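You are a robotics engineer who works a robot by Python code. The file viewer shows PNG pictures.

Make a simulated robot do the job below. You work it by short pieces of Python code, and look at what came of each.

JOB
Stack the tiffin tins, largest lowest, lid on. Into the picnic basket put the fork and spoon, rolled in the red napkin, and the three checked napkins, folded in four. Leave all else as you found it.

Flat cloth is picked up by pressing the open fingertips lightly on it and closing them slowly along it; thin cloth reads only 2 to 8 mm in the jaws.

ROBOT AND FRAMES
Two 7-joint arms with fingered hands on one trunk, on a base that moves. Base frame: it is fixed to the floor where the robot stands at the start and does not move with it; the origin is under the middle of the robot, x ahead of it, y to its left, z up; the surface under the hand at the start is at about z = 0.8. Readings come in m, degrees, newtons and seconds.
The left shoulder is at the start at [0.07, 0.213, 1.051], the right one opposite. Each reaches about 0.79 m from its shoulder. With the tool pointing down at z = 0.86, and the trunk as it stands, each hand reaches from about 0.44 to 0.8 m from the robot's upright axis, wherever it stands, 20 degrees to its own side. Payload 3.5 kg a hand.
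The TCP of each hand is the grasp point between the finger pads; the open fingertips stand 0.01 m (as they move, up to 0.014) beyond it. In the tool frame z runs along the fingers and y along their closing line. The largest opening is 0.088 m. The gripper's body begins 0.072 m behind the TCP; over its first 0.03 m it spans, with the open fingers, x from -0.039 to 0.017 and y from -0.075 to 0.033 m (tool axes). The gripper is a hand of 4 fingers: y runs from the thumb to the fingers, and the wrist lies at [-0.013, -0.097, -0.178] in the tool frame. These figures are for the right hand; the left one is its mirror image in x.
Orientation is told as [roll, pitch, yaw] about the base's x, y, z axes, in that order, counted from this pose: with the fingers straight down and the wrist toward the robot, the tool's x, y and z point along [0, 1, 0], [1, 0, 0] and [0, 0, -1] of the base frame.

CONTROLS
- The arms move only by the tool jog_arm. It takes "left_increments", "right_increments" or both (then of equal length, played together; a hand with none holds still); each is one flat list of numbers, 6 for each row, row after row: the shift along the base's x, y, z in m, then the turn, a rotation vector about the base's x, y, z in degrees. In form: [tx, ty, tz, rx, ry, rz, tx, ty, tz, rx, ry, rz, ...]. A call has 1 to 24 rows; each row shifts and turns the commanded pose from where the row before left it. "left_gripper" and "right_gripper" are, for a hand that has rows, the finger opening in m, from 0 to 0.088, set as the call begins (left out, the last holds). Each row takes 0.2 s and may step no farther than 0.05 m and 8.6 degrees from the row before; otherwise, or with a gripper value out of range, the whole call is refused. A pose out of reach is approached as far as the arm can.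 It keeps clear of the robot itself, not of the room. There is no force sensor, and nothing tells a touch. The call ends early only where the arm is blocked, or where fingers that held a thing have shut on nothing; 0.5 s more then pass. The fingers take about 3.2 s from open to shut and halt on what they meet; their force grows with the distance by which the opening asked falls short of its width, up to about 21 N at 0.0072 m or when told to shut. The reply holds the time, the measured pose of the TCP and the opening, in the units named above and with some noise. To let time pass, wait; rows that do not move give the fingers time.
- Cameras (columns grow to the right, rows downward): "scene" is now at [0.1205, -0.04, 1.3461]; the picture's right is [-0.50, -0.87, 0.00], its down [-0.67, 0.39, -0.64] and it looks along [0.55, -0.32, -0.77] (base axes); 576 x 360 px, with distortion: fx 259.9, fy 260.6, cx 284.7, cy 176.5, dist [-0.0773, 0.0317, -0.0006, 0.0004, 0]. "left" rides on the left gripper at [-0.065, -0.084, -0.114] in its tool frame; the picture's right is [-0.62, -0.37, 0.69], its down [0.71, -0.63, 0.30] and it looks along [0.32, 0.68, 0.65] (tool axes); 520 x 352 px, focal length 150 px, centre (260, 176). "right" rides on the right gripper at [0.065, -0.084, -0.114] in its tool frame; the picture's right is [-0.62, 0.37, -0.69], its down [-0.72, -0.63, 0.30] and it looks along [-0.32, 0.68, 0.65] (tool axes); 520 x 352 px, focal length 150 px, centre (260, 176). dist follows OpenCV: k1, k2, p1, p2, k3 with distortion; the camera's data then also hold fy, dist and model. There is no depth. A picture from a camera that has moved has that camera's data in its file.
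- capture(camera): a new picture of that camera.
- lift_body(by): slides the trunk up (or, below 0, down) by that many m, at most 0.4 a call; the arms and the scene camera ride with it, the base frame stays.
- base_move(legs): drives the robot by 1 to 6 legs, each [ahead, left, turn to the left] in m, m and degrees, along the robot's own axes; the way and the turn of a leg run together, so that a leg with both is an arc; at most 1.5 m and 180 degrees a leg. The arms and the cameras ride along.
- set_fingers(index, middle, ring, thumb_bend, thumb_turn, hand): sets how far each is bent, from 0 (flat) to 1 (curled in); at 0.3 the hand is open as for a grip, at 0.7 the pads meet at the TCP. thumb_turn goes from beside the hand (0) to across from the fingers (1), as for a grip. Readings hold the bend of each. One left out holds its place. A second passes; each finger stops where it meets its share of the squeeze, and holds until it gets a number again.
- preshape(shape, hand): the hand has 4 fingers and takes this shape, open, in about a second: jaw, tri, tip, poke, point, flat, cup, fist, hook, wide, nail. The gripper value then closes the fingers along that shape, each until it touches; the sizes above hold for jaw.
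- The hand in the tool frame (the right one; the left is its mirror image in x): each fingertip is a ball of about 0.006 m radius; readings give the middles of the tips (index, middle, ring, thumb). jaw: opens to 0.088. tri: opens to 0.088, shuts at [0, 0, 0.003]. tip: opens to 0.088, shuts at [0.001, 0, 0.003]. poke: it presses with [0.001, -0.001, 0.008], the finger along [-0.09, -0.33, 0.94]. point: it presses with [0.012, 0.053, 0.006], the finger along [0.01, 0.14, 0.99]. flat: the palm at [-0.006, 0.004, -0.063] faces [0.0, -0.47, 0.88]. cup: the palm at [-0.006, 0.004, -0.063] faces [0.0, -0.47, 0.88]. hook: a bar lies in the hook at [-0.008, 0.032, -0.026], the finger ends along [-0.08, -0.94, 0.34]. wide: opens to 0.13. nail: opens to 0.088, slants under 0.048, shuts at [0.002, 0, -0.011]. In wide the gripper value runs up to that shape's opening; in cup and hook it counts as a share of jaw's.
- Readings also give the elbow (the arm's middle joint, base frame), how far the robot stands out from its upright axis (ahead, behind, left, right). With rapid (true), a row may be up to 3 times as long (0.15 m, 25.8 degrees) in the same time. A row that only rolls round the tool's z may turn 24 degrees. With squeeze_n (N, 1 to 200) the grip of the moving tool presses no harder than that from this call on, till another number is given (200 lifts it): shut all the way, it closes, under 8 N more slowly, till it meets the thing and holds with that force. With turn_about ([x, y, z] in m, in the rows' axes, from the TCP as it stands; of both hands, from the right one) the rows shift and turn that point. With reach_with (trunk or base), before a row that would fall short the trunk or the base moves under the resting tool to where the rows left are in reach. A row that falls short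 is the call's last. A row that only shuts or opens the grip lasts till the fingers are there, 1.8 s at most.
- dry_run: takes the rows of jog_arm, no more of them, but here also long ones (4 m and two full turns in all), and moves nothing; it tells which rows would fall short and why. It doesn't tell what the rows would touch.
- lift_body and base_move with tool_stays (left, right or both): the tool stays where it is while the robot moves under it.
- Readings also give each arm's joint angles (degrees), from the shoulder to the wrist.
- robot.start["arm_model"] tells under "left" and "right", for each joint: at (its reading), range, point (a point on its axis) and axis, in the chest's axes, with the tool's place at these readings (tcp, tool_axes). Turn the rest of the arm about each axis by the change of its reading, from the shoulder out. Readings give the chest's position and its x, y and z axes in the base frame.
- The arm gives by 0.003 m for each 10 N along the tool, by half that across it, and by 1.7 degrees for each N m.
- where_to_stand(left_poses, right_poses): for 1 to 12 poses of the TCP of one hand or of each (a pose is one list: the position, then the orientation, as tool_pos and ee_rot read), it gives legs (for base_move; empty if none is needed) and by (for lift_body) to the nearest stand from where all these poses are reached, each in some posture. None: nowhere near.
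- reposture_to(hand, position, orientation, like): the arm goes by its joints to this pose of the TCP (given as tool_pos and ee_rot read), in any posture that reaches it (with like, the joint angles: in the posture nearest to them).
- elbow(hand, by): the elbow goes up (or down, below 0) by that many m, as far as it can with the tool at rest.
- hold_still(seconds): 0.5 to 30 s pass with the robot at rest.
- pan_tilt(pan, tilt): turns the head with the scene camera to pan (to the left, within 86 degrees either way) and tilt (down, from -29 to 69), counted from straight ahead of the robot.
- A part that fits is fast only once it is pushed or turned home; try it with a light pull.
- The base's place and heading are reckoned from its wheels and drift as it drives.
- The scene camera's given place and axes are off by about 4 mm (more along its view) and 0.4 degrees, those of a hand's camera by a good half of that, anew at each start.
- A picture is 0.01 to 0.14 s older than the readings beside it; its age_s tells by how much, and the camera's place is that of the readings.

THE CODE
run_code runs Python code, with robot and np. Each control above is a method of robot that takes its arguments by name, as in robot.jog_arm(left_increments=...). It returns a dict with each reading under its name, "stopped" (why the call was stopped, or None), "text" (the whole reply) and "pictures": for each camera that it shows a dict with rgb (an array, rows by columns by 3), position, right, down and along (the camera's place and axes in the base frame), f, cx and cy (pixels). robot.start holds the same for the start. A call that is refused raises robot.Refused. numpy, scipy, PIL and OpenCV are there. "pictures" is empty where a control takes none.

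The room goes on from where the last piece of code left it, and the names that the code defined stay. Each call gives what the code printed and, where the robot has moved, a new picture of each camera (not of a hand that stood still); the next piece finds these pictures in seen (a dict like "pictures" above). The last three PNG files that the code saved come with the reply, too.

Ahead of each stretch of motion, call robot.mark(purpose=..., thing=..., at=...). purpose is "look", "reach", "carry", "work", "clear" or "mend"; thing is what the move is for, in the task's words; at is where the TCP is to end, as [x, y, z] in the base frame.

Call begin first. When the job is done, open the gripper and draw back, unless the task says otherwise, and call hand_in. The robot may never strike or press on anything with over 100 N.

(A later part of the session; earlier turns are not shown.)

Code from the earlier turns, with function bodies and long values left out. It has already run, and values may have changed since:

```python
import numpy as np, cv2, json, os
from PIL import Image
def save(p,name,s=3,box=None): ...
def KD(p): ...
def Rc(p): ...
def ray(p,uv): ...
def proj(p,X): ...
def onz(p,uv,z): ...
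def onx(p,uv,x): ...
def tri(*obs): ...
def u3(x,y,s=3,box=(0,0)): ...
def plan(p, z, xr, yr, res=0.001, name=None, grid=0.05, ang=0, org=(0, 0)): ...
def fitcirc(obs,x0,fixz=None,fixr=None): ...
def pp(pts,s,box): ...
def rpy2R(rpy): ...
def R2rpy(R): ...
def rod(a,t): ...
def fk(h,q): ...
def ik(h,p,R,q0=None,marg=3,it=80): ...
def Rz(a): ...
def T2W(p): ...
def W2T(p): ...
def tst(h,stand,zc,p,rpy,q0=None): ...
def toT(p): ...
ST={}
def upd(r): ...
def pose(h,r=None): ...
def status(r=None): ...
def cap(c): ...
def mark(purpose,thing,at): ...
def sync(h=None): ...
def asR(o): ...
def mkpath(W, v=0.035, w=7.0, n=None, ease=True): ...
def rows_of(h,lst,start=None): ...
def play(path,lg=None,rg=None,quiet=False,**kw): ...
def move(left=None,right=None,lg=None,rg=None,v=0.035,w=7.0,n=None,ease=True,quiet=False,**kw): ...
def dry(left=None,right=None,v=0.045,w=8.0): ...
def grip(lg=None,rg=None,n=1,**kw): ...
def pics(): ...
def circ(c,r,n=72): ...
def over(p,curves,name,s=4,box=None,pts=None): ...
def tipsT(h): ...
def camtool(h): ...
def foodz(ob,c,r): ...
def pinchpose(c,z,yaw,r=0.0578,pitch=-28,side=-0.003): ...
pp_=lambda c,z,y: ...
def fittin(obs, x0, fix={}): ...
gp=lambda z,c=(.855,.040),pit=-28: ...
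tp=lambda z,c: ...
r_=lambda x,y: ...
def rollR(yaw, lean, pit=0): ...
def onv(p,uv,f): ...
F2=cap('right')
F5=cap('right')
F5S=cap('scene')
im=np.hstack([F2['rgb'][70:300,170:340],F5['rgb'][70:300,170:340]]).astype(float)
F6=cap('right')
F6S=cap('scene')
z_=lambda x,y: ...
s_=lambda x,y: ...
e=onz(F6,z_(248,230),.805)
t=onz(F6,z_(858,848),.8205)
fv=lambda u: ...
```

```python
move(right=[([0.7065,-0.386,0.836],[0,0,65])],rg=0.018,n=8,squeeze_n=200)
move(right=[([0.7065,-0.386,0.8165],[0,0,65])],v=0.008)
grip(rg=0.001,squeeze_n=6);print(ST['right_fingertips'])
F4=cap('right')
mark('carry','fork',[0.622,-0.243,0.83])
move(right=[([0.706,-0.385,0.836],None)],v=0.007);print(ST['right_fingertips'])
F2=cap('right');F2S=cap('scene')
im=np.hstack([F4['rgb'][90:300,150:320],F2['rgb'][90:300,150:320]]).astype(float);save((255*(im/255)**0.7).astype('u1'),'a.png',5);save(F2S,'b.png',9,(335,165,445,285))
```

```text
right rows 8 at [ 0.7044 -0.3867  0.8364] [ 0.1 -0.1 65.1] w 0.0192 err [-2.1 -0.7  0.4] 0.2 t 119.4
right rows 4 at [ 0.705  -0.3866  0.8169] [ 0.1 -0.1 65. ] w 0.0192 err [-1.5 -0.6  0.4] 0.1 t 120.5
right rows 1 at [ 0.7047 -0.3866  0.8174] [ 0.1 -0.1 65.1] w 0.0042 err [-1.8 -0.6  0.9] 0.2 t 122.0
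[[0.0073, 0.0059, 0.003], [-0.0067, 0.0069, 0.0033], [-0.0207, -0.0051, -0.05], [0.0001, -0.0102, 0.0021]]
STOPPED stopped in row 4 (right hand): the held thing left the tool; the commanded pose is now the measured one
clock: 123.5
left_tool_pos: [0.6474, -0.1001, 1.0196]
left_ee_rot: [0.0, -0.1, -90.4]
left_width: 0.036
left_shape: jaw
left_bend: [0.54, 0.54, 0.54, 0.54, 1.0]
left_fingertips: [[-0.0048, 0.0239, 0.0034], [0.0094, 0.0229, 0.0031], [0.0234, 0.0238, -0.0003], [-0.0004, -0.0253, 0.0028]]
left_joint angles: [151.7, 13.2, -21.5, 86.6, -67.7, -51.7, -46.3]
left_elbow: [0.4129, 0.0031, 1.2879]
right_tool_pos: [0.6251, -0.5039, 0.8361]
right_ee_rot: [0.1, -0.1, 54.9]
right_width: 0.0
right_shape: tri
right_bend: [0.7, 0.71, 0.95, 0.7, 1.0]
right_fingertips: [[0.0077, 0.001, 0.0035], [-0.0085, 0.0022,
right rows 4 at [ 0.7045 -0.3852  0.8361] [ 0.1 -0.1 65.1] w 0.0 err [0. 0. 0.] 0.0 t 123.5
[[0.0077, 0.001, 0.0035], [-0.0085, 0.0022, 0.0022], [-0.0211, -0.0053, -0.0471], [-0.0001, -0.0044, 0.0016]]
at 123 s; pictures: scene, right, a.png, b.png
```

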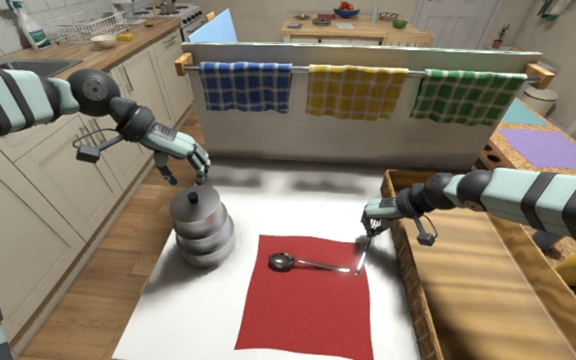

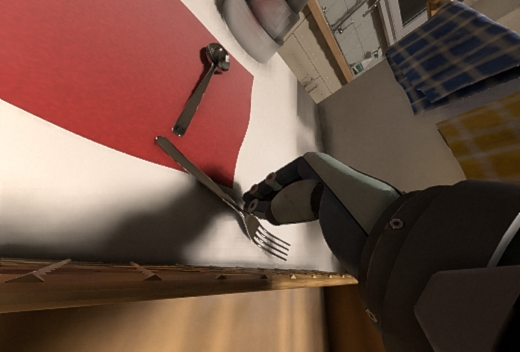

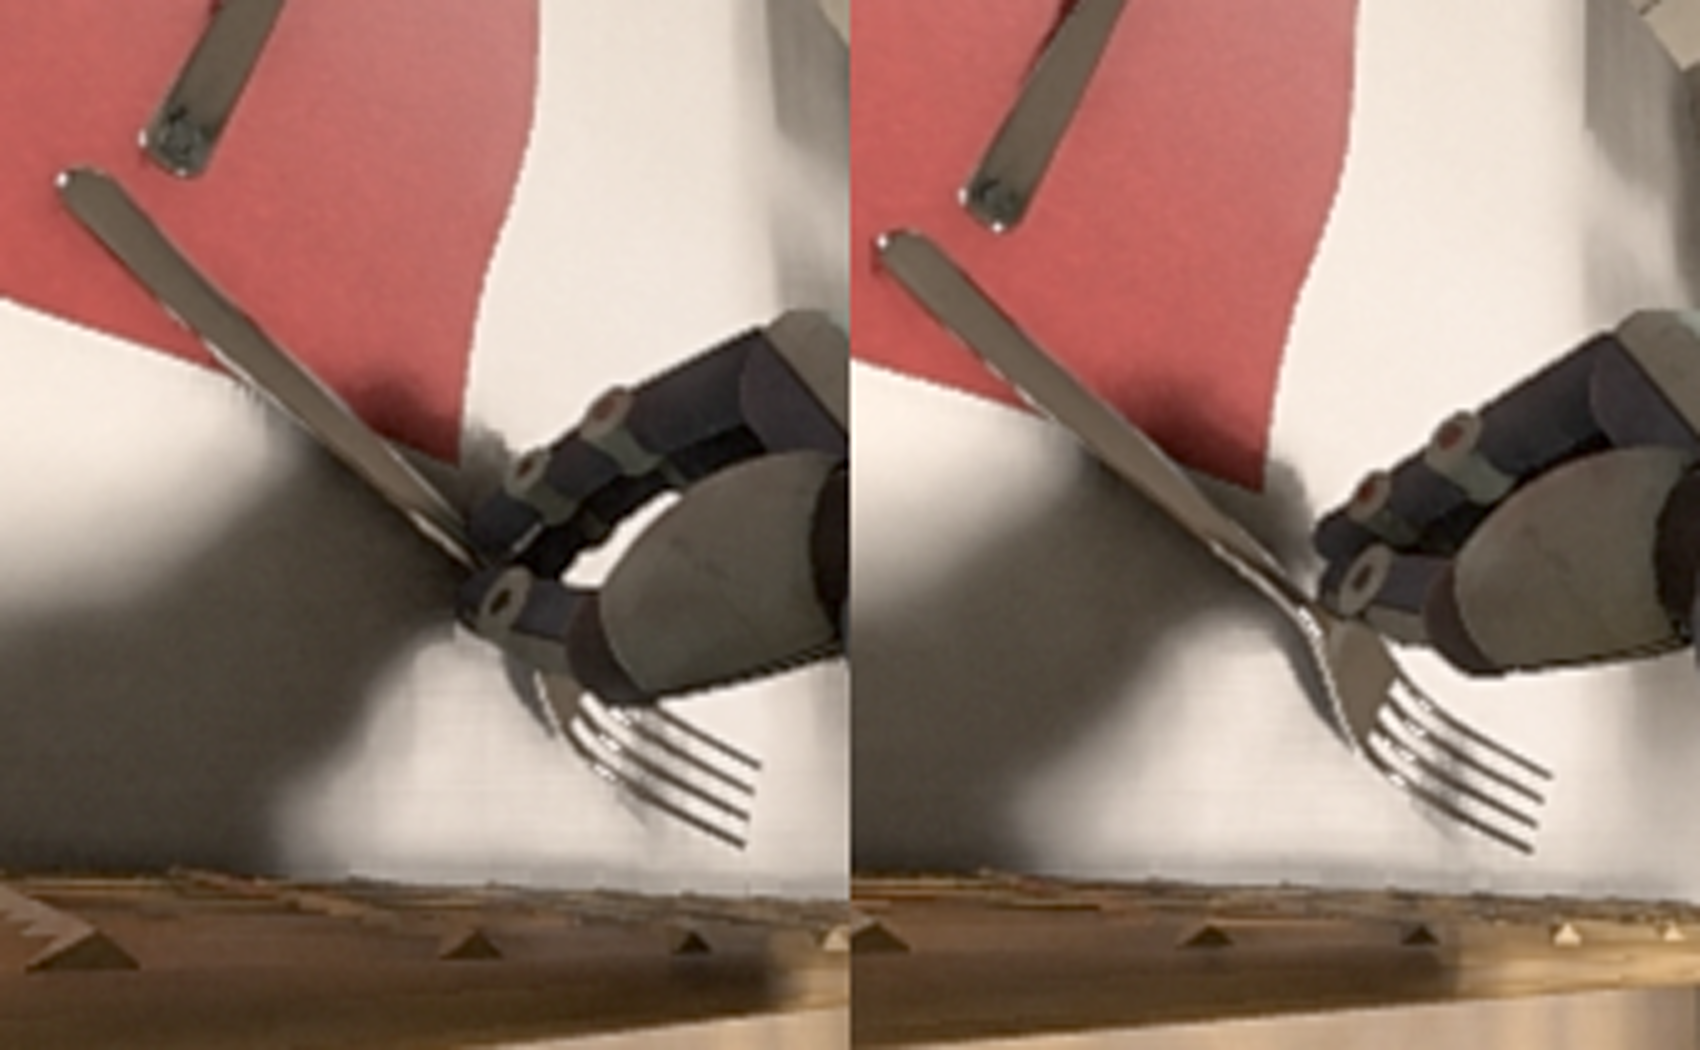

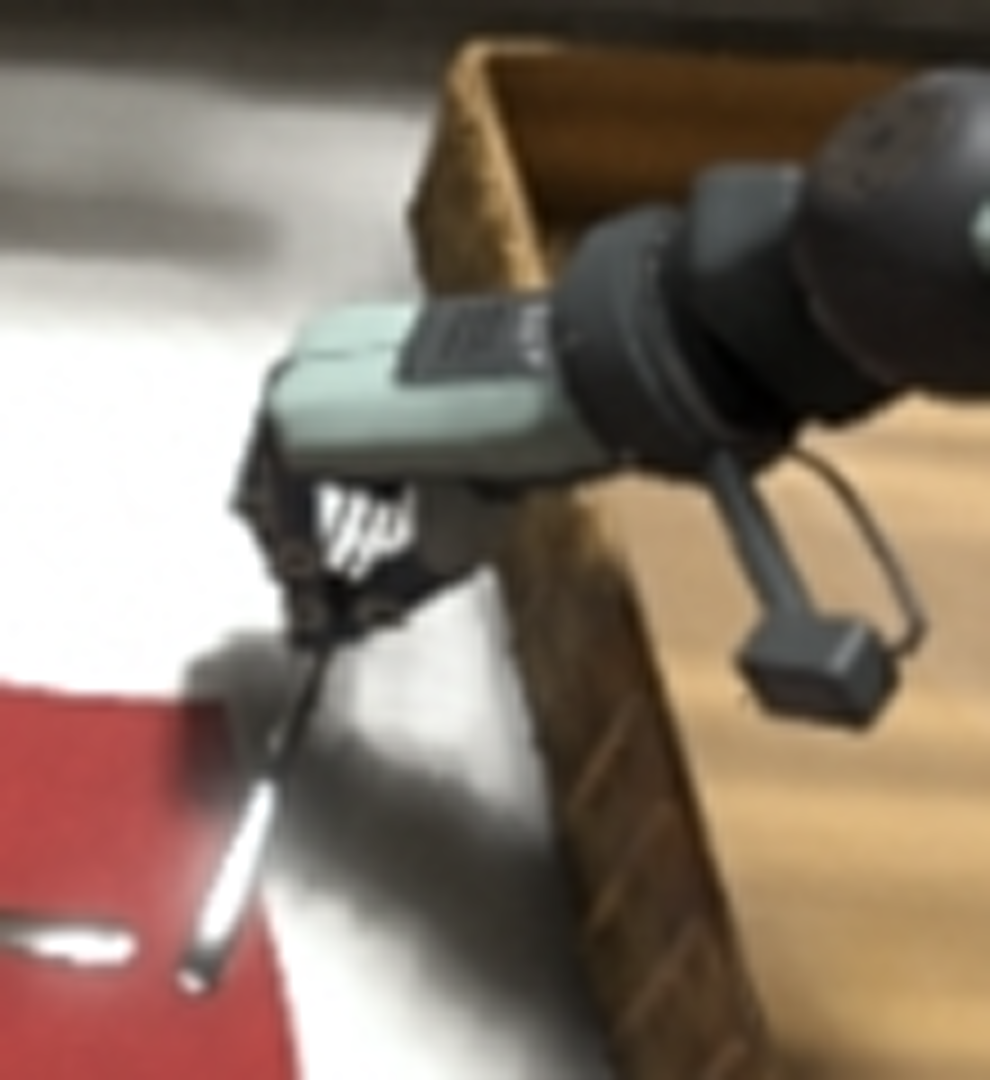

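```python
z_=lambda x,y:np.array(u3(x-850,y,5,(150,90)))+[-0.5,0.8]
e=onz(F2,z_(890,235),.805);t=onz(F2,z_(1541,812),.8205);d=(t-e)[:2];d/=np.linalg.norm(d);print(e,t,np.degrees(np.arctan2(d[1],d[0])))
g=e[:2]+0.1095*d+[0.0012,0.0005];yaw=90+np.degrees(np.arctan2(d[1],d[0]));print(g,yaw)
mark('mend','fork',[g[0],g[1],0.8105])
move(right=[([g[0],g[1],0.83],[0,0,yaw])],rg=0.018,n=4,squeeze_n=200)
move(right=[([g[0],g[1],0.8100],None)],v=0.008)
grip(rg=0.0,squeeze_n=7);print(ST['right_fingertips'])
F4=cap('right')
mark('carry','fork',[0.622,-0.243,0.83])
move(right=[([g[0],g[1],0.829],None)],v=0.006);print(ST['right_fingertips'])
F2=cap('right');F2S=cap('scene')
im=np.hstack([F4['rgb'][90:300,150:320],F2['rgb'][90:300,150:320]]).astype(float);save((255*(im/255)**0.7).astype('u1'),'a.png',5);save(F2S,'b.png',9,(335,165,445,285))
```

```text
[ 0.6086 -0.3422  0.805 ] [ 0.783  -0.4242  0.8205] -25.187185563103455
[ 0.7088 -0.3883] 64.81281443689655
right rows 4 at [ 0.7082 -0.388   0.8299] [ 0.1 -0.1 65.1] w 0.0182 err [-0.6  0.3 -0.1] 0.3 t 124.8
right rows 4 at [ 0.7093 -0.3883  0.8122] [-0.  -0.2 65. ] w 0.0182 err [ 0.4 -0.   2.2] 0.3 t 125.9
right rows 1 at [ 0.7093 -0.3882  0.811 ] [ 0.1 -0.1 65.1] w 0.0018 err [0.4 0.1 1. ] 0.3 t 127.4
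[[0.0056, 0.0032, 0.0015], [-0.0072, 0.004, 0.0022], [-0.0202, -0.0055, -0.0502], [0.0005, -0.0044, 0.0009]]
right rows 5 at [ 0.7087 -0.3887  0.8287] [ 0.1 -0.1 65.1] w 0.0 err [-0.1 -0.4 -0.3] 0.3 t 128.9
[[0.0067, 0.0035, 0.0043], [-0.0084, 0.0041, 0.0029], [-0.0205, -0.0051, -0.052], [-0.0003, -0.0041, 0.002]]
at 129 s; pictures: scene, right, a.png, b.png
```

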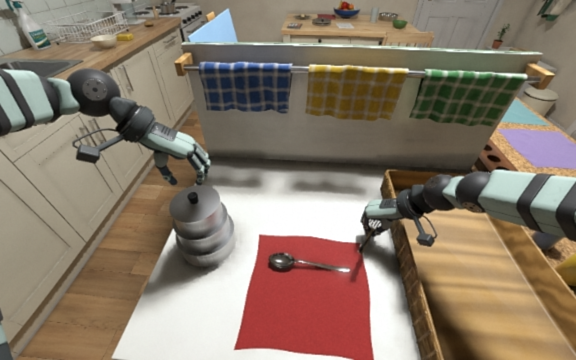

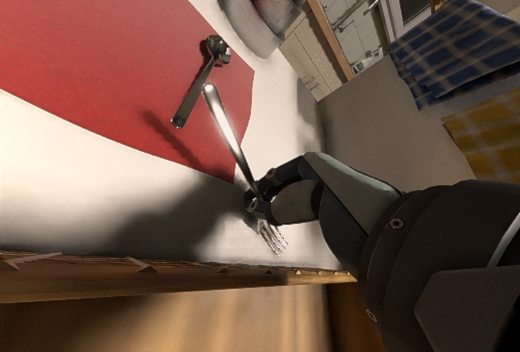

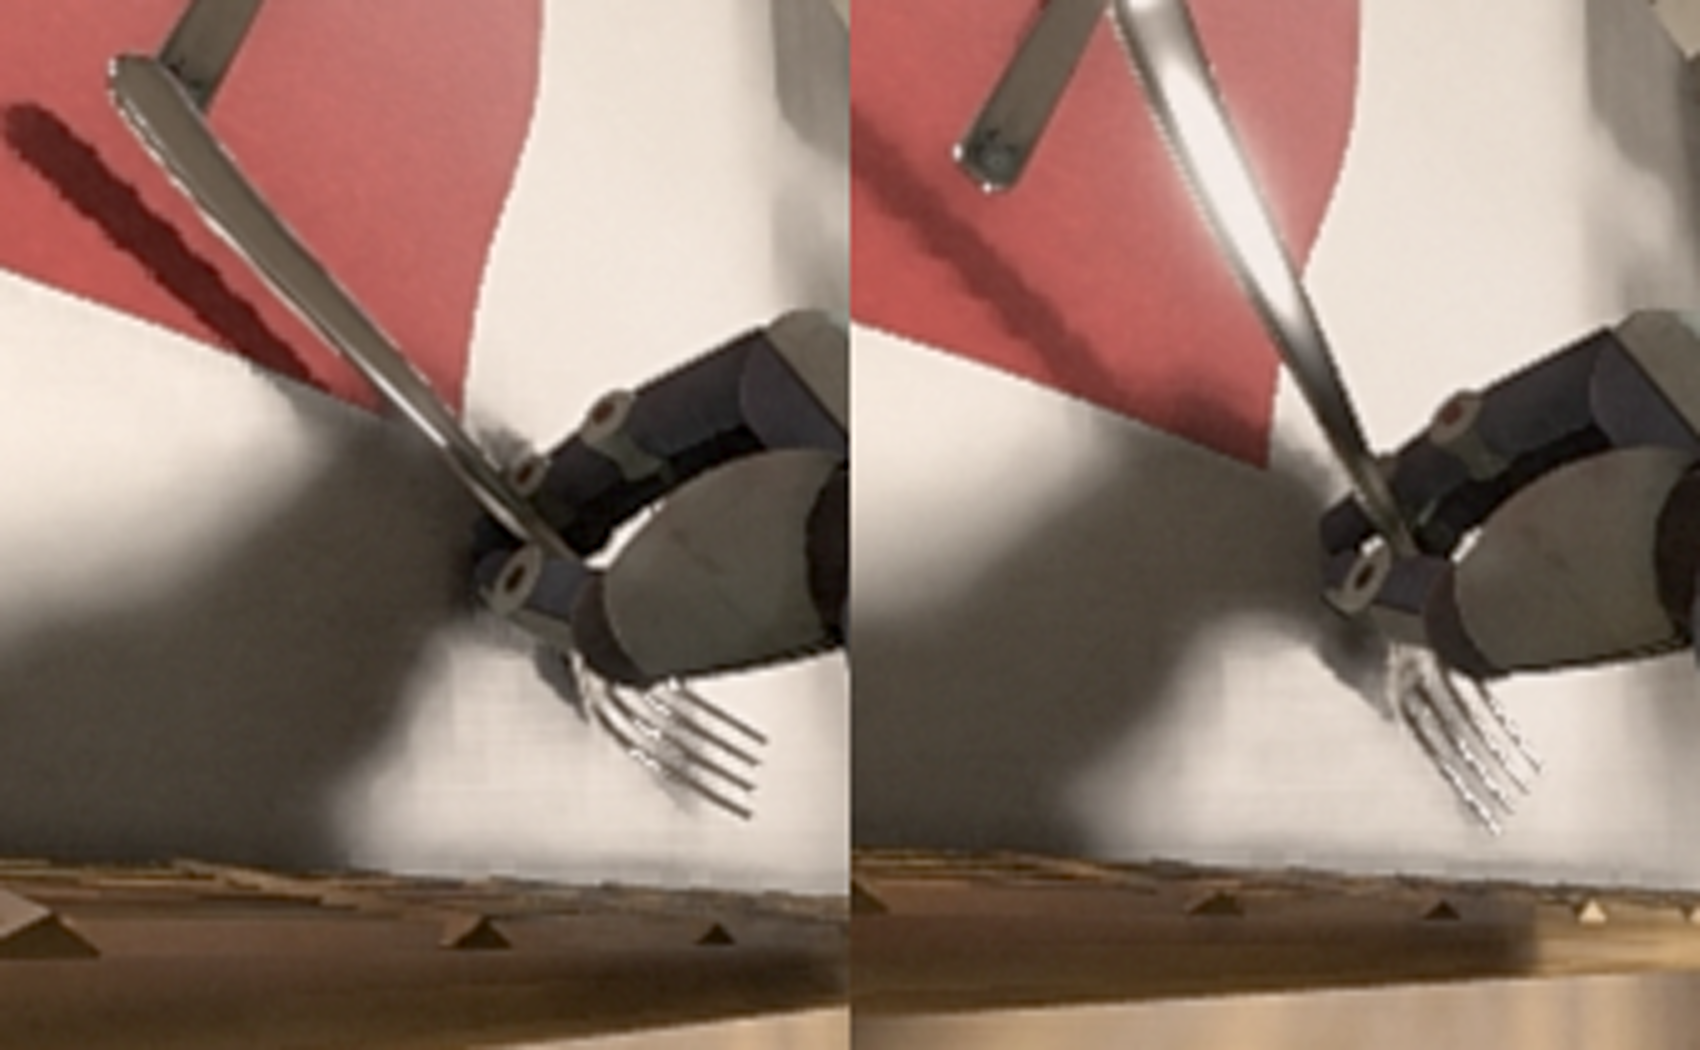

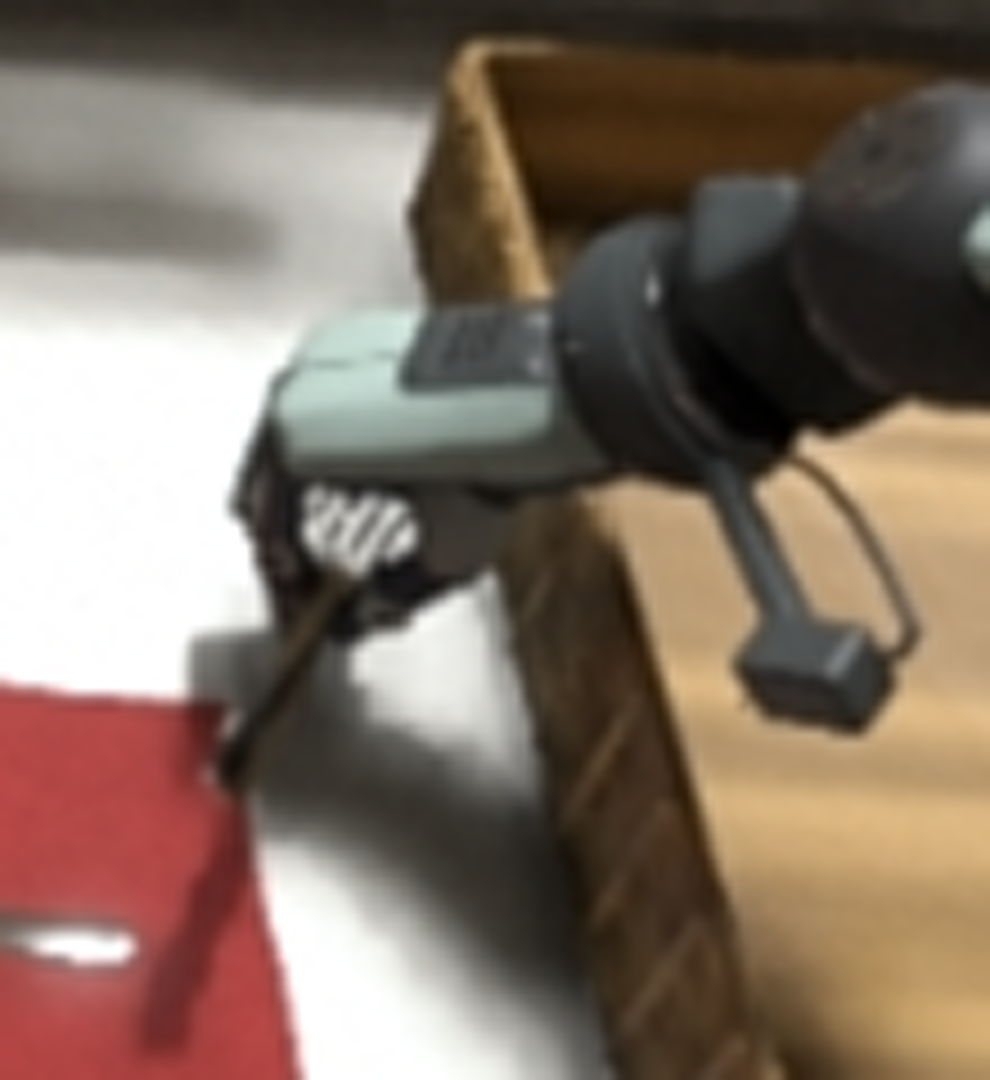

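```python
move(right=[([0.688,-0.378,0.823],[0,0,62]),([0.660,-0.358,0.822],[0,0,48]),([0.642,-0.328,0.823],[0,0,30]),([0.636,-0.305,0.823],[0,0,20])],v=0.008,w=3.5);print(ST['right_fingertips'])
F2=cap('right');F2S=cap('scene');F2L=cap('left')
im=F2['rgb'][60:320,120:380].astype(float);save((255*(im/255)**0.7).astype('u1'),'a.png',4);save(F2S,'b.png',7,(245,195,425,305));save(F2L,'c.png',8,(240,80,370,190))
```

```text
right rows 17 at [ 0.6356 -0.305   0.8235] [ 0.1  0.  20. ] w 0.0 err [-0.4  0.   0.5] 0.1 t 132.9
[[0.0067, 0.0035, 0.0043], [-0.0084, 0.0041, 0.0029], [-0.021, -0.0047, -0.0513], [-0.0003, -0.0041, 0.002]]
at 133 s; pictures: scene, right, a.png, b.png, c.png
```

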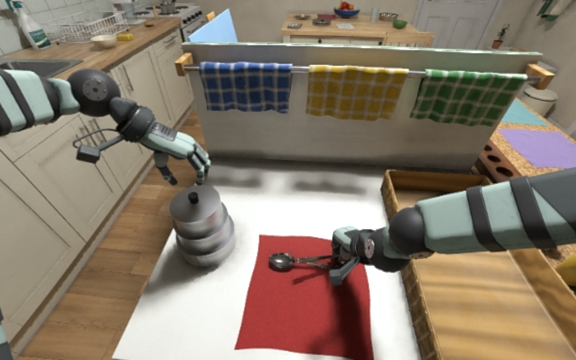

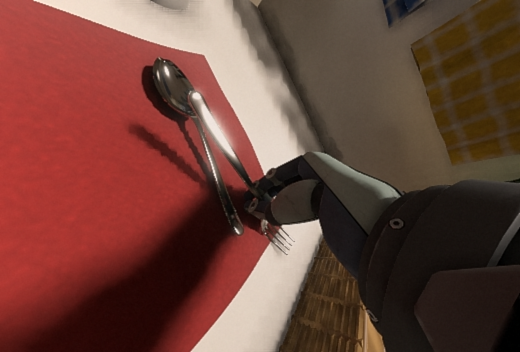

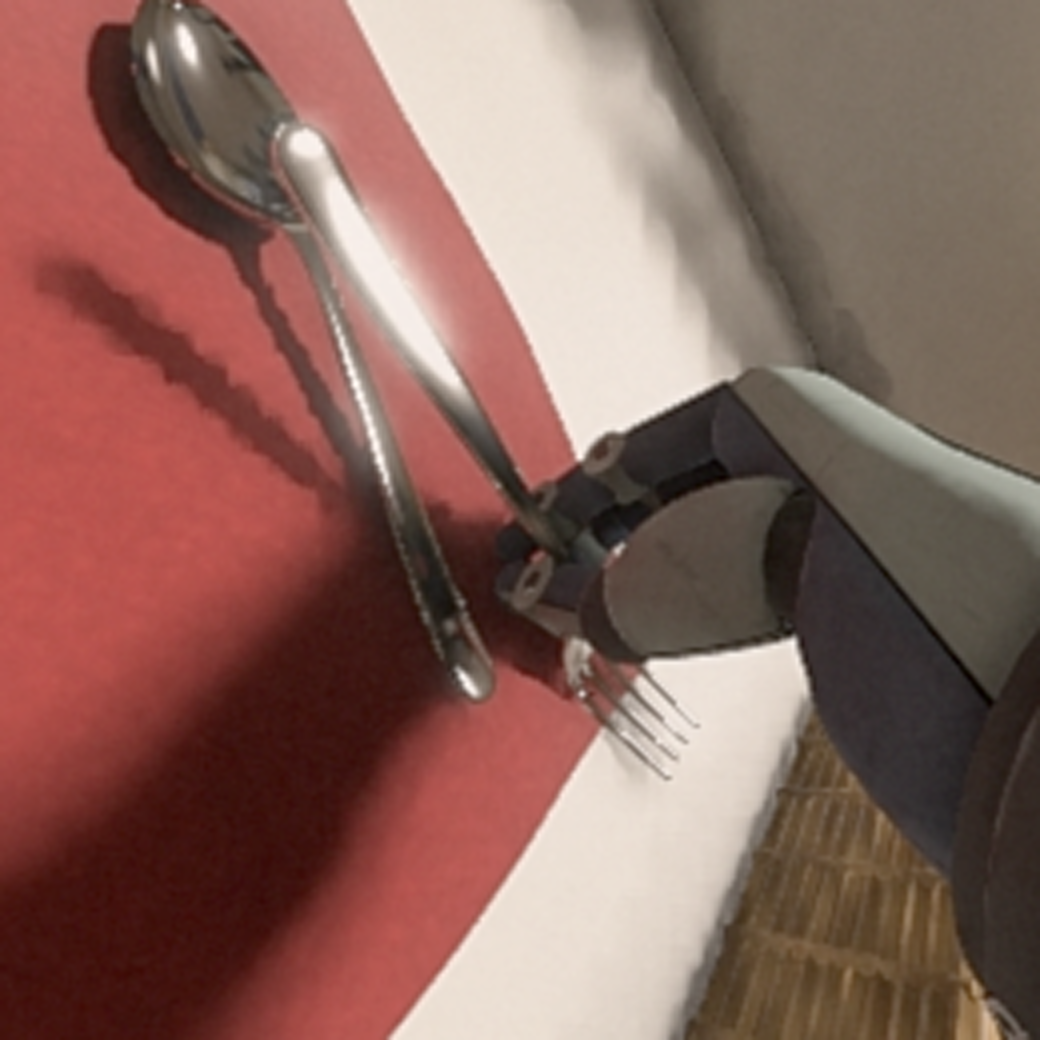

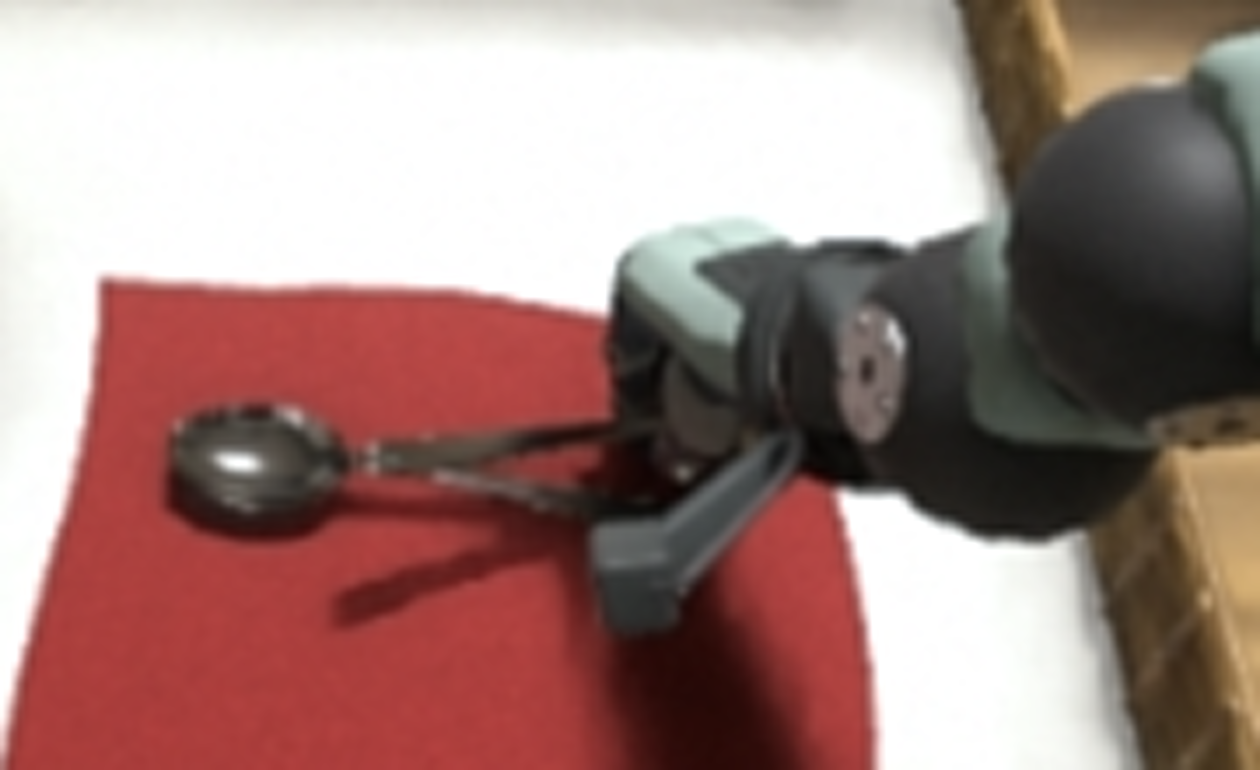

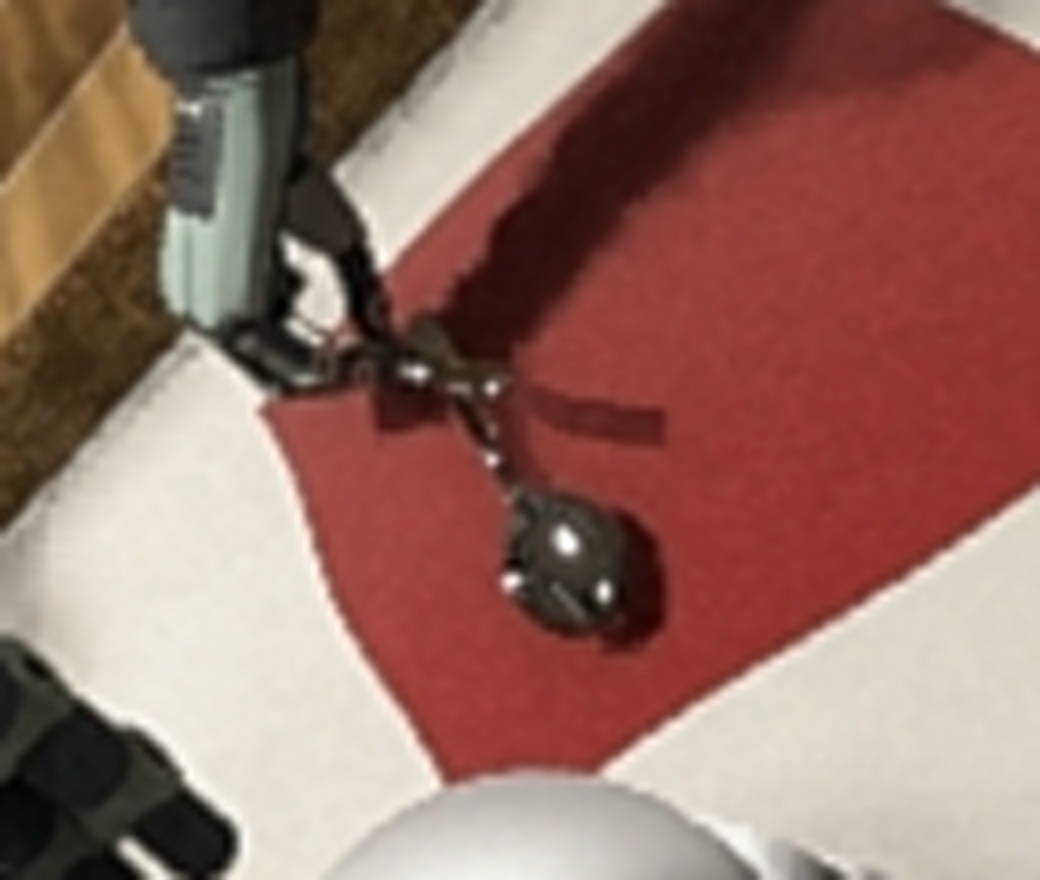

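```python
move(right=[([0.631,-0.28,0.8235],[0,0,8]),([0.632,-0.252,0.8235],[0,0,-2])],v=0.008,w=3.5)
mark('clear','fork',[0.632,-0.252,0.87])
grip(rg=0.014,squeeze_n=200)
move(right=[([0.632,-0.255,0.865],None)],v=0.015)
G1=cap('right');G1S=cap('scene');G1L=cap('left')
im=G1['rgb'][60:320,120:380].astype(float);save((255*(im/255)**0.7).astype('u1'),'a.png',4);plan(G1,0.808,(0.52,0.74),(-0.40,-0.08),0.0003,'b.png');save(G1L,'c.png',8,(240,80,370,190))
```

```text
right rows 8 at [ 0.6327 -0.2523  0.8244] [-0.1 -0.1 -1.8] w 0.0 err [ 0.7 -0.3  0.9] 0.2 t 135.4
right rows 1 at [ 0.6327 -0.2523  0.8247] [ 0.  -0.1 -1.8] w 0.0157 err [ 0.7 -0.3  1.2] 0.2 t 136.4
right rows 4 at [ 0.6325 -0.255   0.8652] [ 0.  -0.1 -1.8] w 0.0157 err [ 0.5 -0.   0.2] 0.2 t 137.4
at 137 s; pictures: scene, right, a.png, b.png, c.png
```

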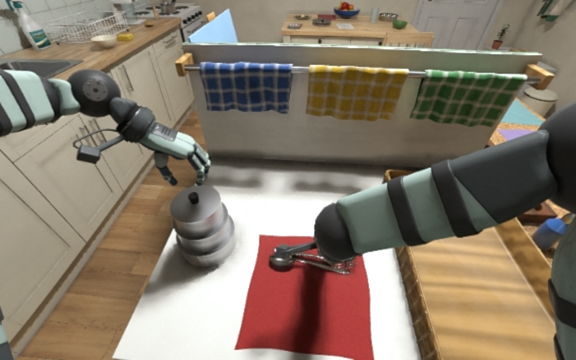

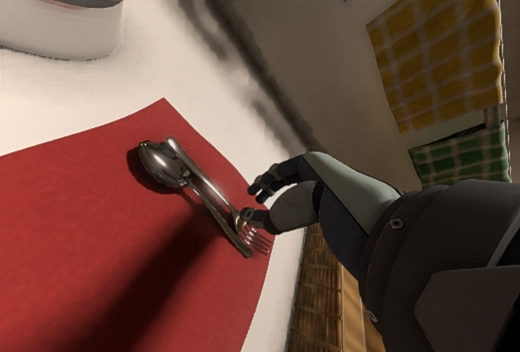

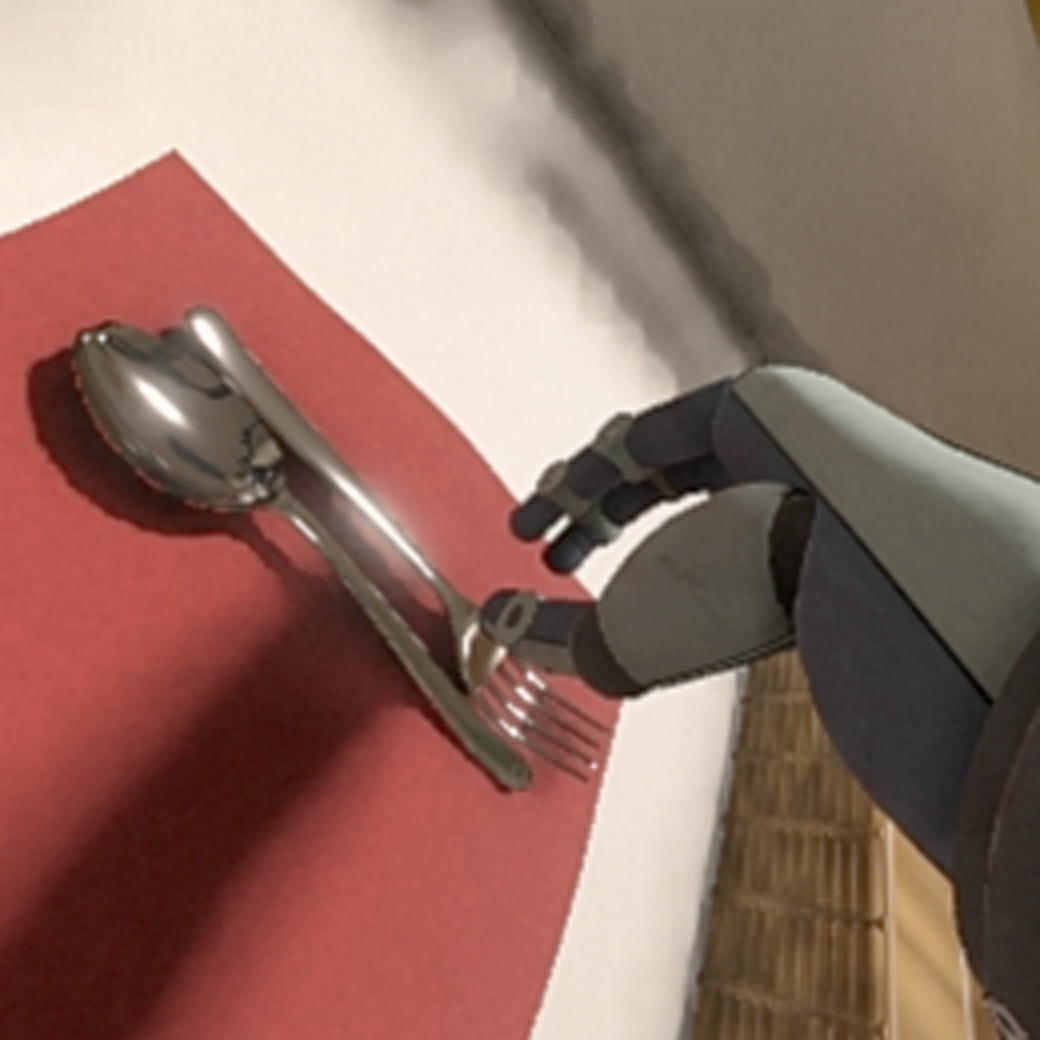

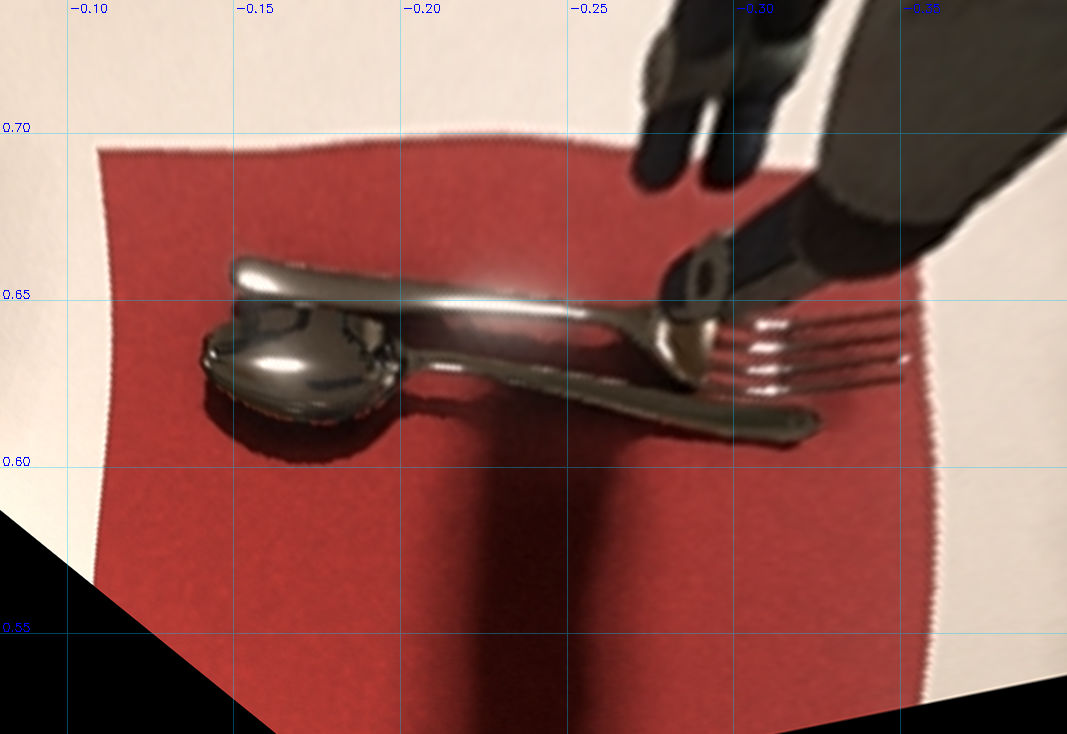

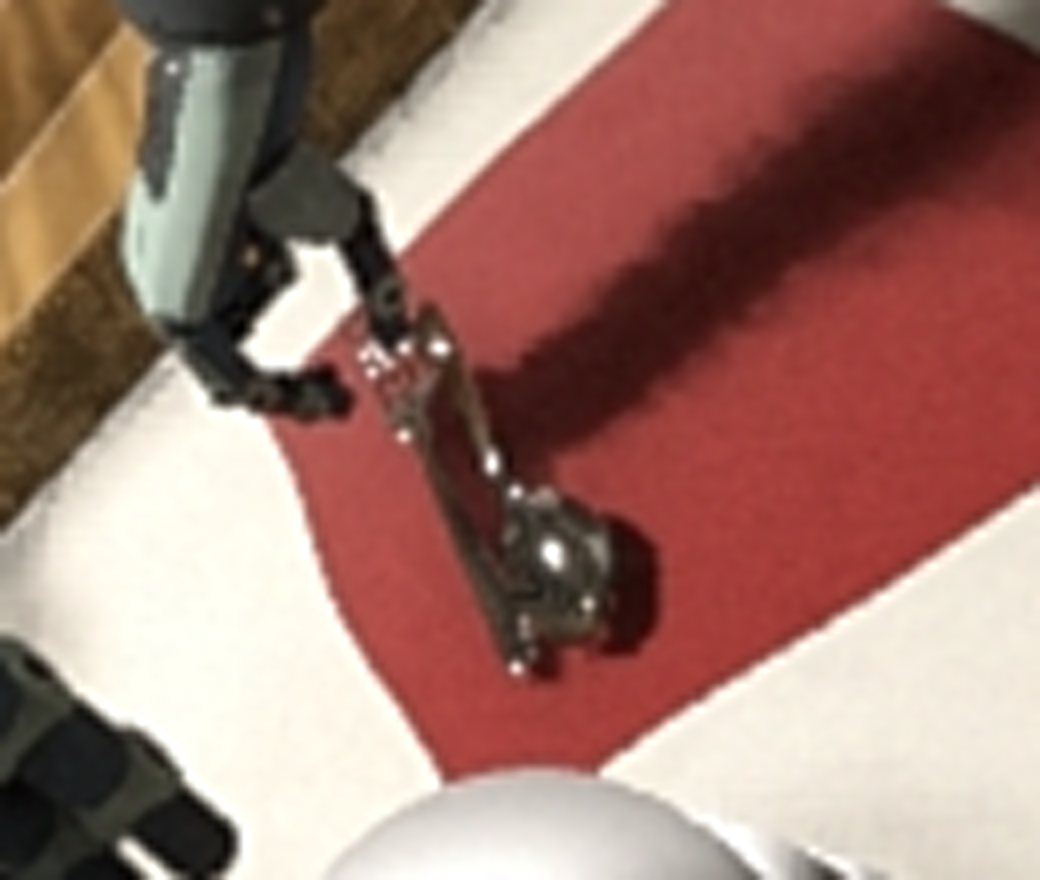

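```python
mark('reach','red napkin',[0.532,-0.255,0.985])
upd(robot.lift_body(by=0.12));upd(robot.base_move(legs=[[-0.10,-0.01,0]]));sync();status()
H0={c:cap(c) for c in('scene','left','right')}
plan(H0['scene'],0.802,(0.36,0.86),(-0.52,0.14),0.0006,'a.png');plan(H0['right'],0.802,(0.36,0.86),(-0.52,0.14),0.0006,'b.png');plan(H0['left'],0.802,(0.36,0.86),(-0.52,0.14),0.0006,'c.png')
```

```text
t 141.2 stopped None base [ 0.0768 -0.2226] 0.0 zc 1.17
  left [0.5552 0.0069 1.1391] [  0.   -0.1 -80.2] w 0.036 jaw q [151.5, 13.2, -21.3, 86.6, -67.4, -51.7, -46.4] elb [0.31 0.07 1.41]
  right [ 0.5325 -0.2653  0.9854] [-0.1  0.  -2.3] w 0.0157 tri q [137.6, 3.2, 50.8, 122.1, 52.5, 9.4, 23.6] elb [ 0.36 -0.43  1.38]
at 141 s; pictures: scene, right, left, a.png, b.png, c.png
```

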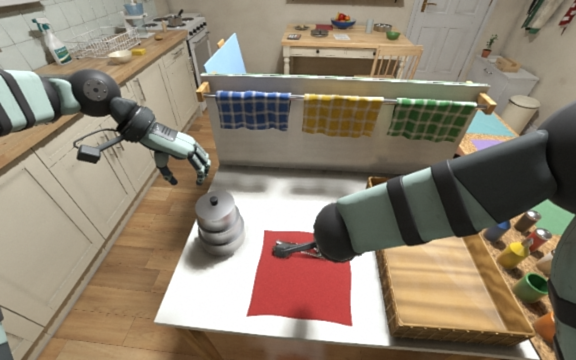

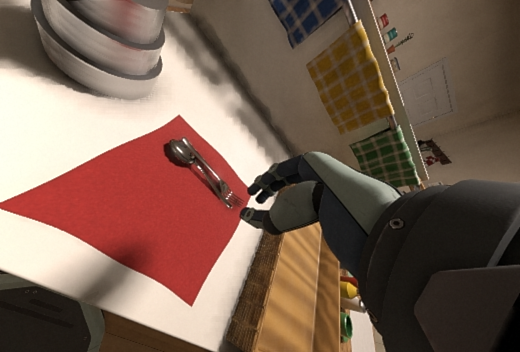

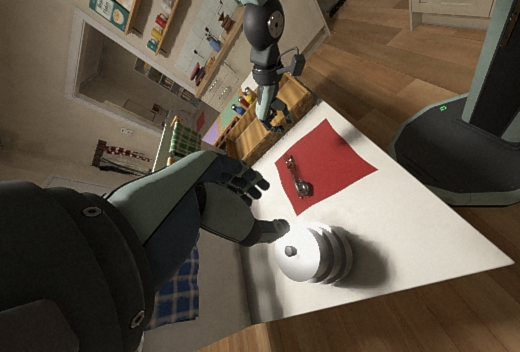

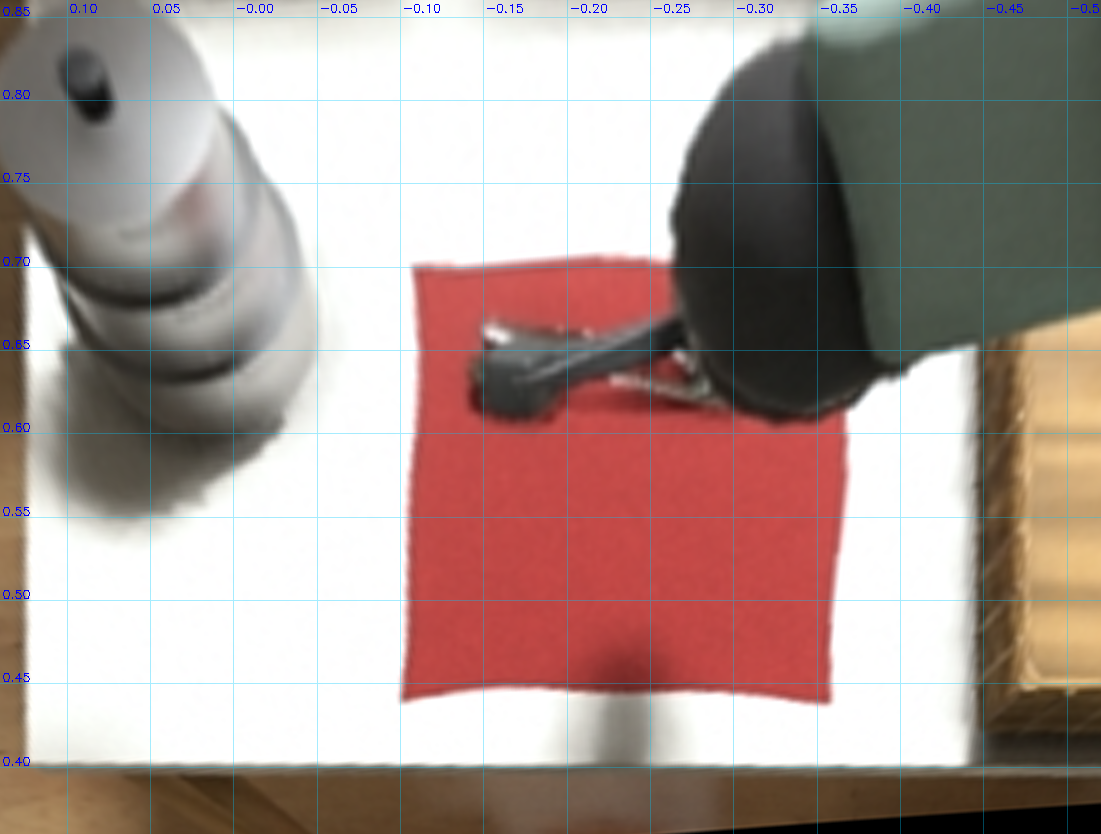

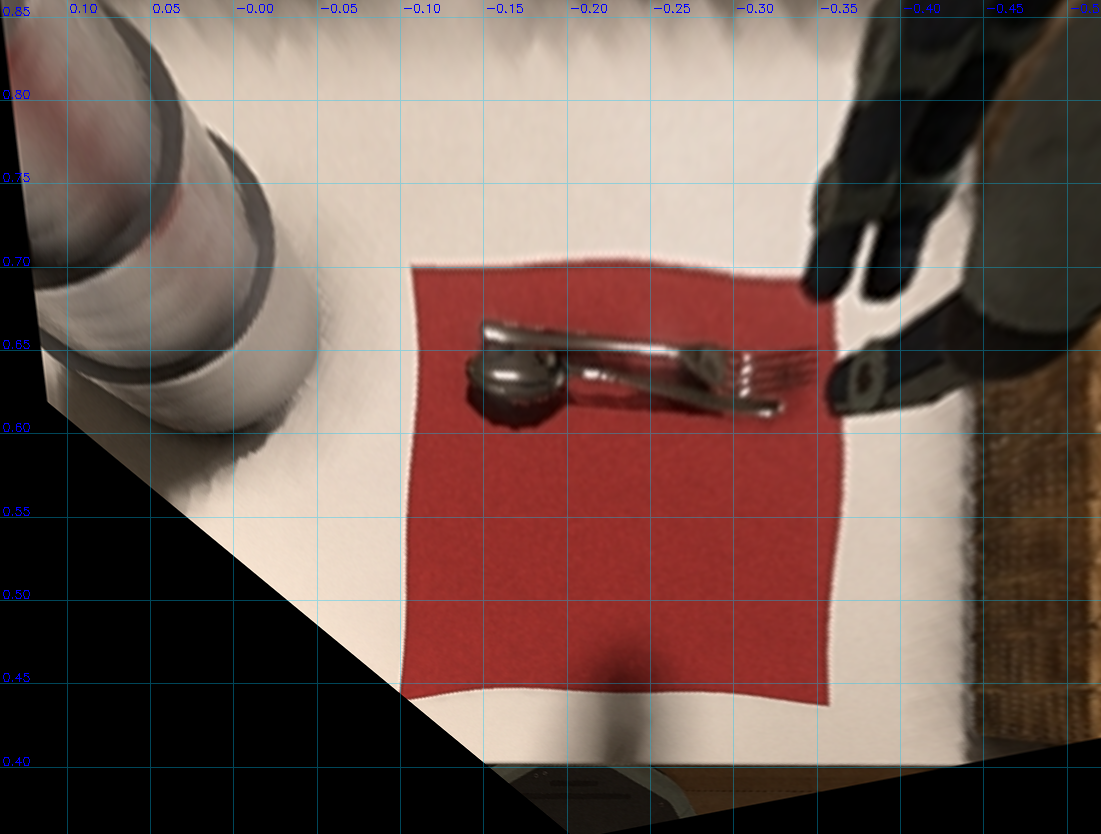

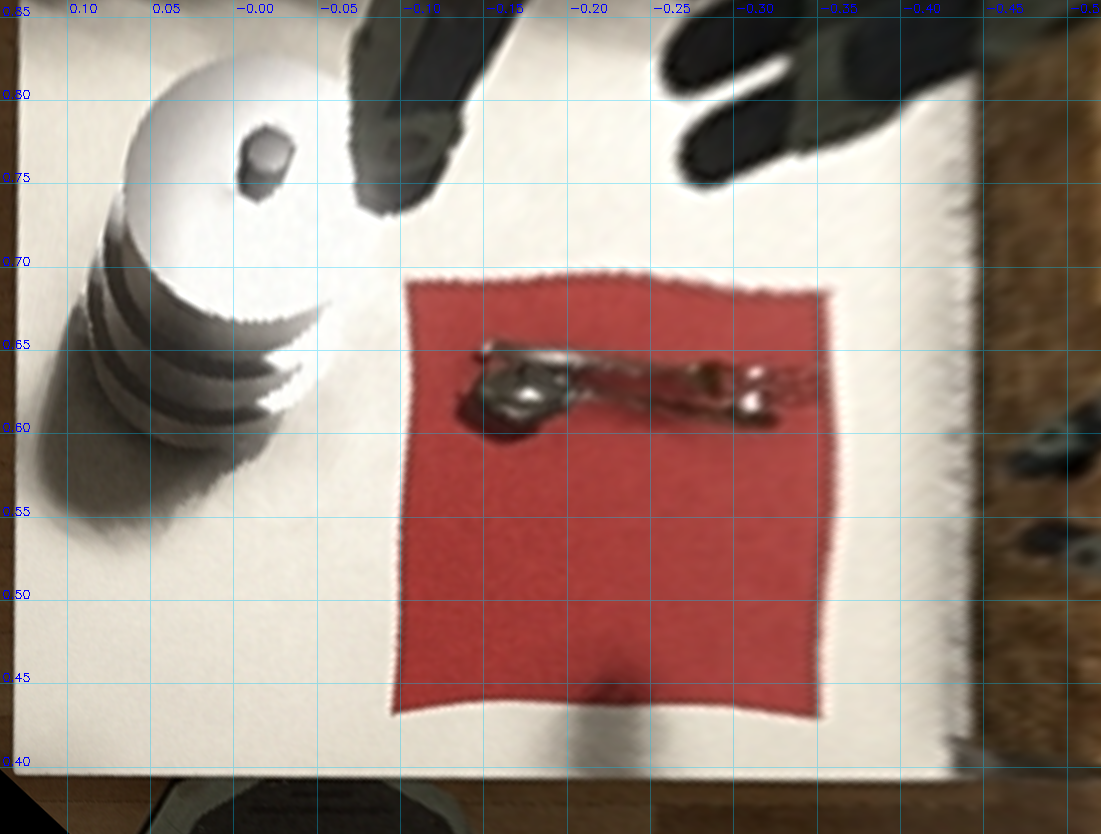

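```python
def show(name,items,cols=None):
    ims=[]
    for p,box,s in items:
        im=p['rgb'] if box is None else p['rgb'][box[1]:box[3],box[0]:box[2]]
        im=(255*(im.astype(float)/255)**0.75).astype('u1')
        ims.append(cv2.resize(im,None,fx=s,fy=s,interpolation=cv2.INTER_CUBIC))
    H=max(i.shape[0] for i in ims)
    Image.fromarray(np.hstack([np.pad(i,((0,H-i.shape[0]),(0,4),(0,0))) for i in ims])).save(name)
def look(): return {c:cap(c) for c in('scene','left','right')}
def hands(V,name='a.png',s=4): show(name,[(V['left'],(170,90,390,310),s),(V['right'],(130,90,350,310),s)])
dry(left=[([0.60,-0.10,1.04],[0,0,-35]),([0.665,-0.143,0.92],[0,0,-6]),([0.69,-0.145,0.81],[0,0,-5])],right=[([0.60,-0.31,0.95],[0,0,10]),([0.67,-0.322,0.88],[0,0,14]),([0.69,-0.322,0.81],[0,0,14])])
mark('reach','red napkin',[0.69,-0.322,0.809])
move(left=[([0.60,-0.10,1.04],[0,0,-35]),([0.665,-0.143,0.92],[0,0,-6]),([0.69,-0.145,0.826],[0,0,-5])],right=[([0.60,-0.31,0.95],[0,0,10]),([0.67,-0.322,0.88],[0,0,14]),([0.69,-0.322,0.826],[0,0,14])],lg=0.03,rg=0.03,v=0.04,w=8)
V=look()
a=plan(V['left'],0.802,(0.60,0.76),(-0.26,-0.06),0.00025,grid=0.02);b=plan(V['right'],0.802,(0.60,0.76),(-0.40,-0.20),0.00025,grid=0.02)
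Image.fromarray(np.hstack([a,b])).save('b.png');hands(V);print(tipsT('left'),tipsT('right'))
```

```text
every row is in reach
left fingertips at the last pose, as now bent (base frame): [[0.675, -0.277, 0.807], [0.679, -0.263, 0.807], [0.682, -0.25, 0.81], [0.629, -0.259, 0.807]]
right fingertips at the last pose, as now bent (base frame): [[0.633, -0.431, 0.807], [0.635, -0.446, 0.807], [0.617, -0.46, 0.857], [0.608, -0.44, 0.808]]
left rows 13 at [ 0.6898 -0.1457  0.8264] [ 0.   0.2 -5.3] w 0.0311 err [-0.2 -0.7  0.4] 0.4 t 144.9
right rows 13 at [ 0.6898 -0.3223  0.8256] [ 0.2 -0.2 14.1] w 0.0322 err [-0.2 -0.3 -0.4] 0.3 t 144.9
[[ 0.7094 -0.1533  0.8235]
 [ 0.7113 -0.1392  0.8233]
 [ 0.7129 -0.1248  0.8264]
 [ 0.6686 -0.1436  0.824 ]] [[ 0.708  -0.3097  0.8225]
 [ 0.7109 -0.3244  0.8224]
 [ 0.6888 -0.3441  0.8725]
 [ 0.6688 -0.3281  0.8227]]
at 145 s; pictures: scene, right, left, b.png, a.png
```

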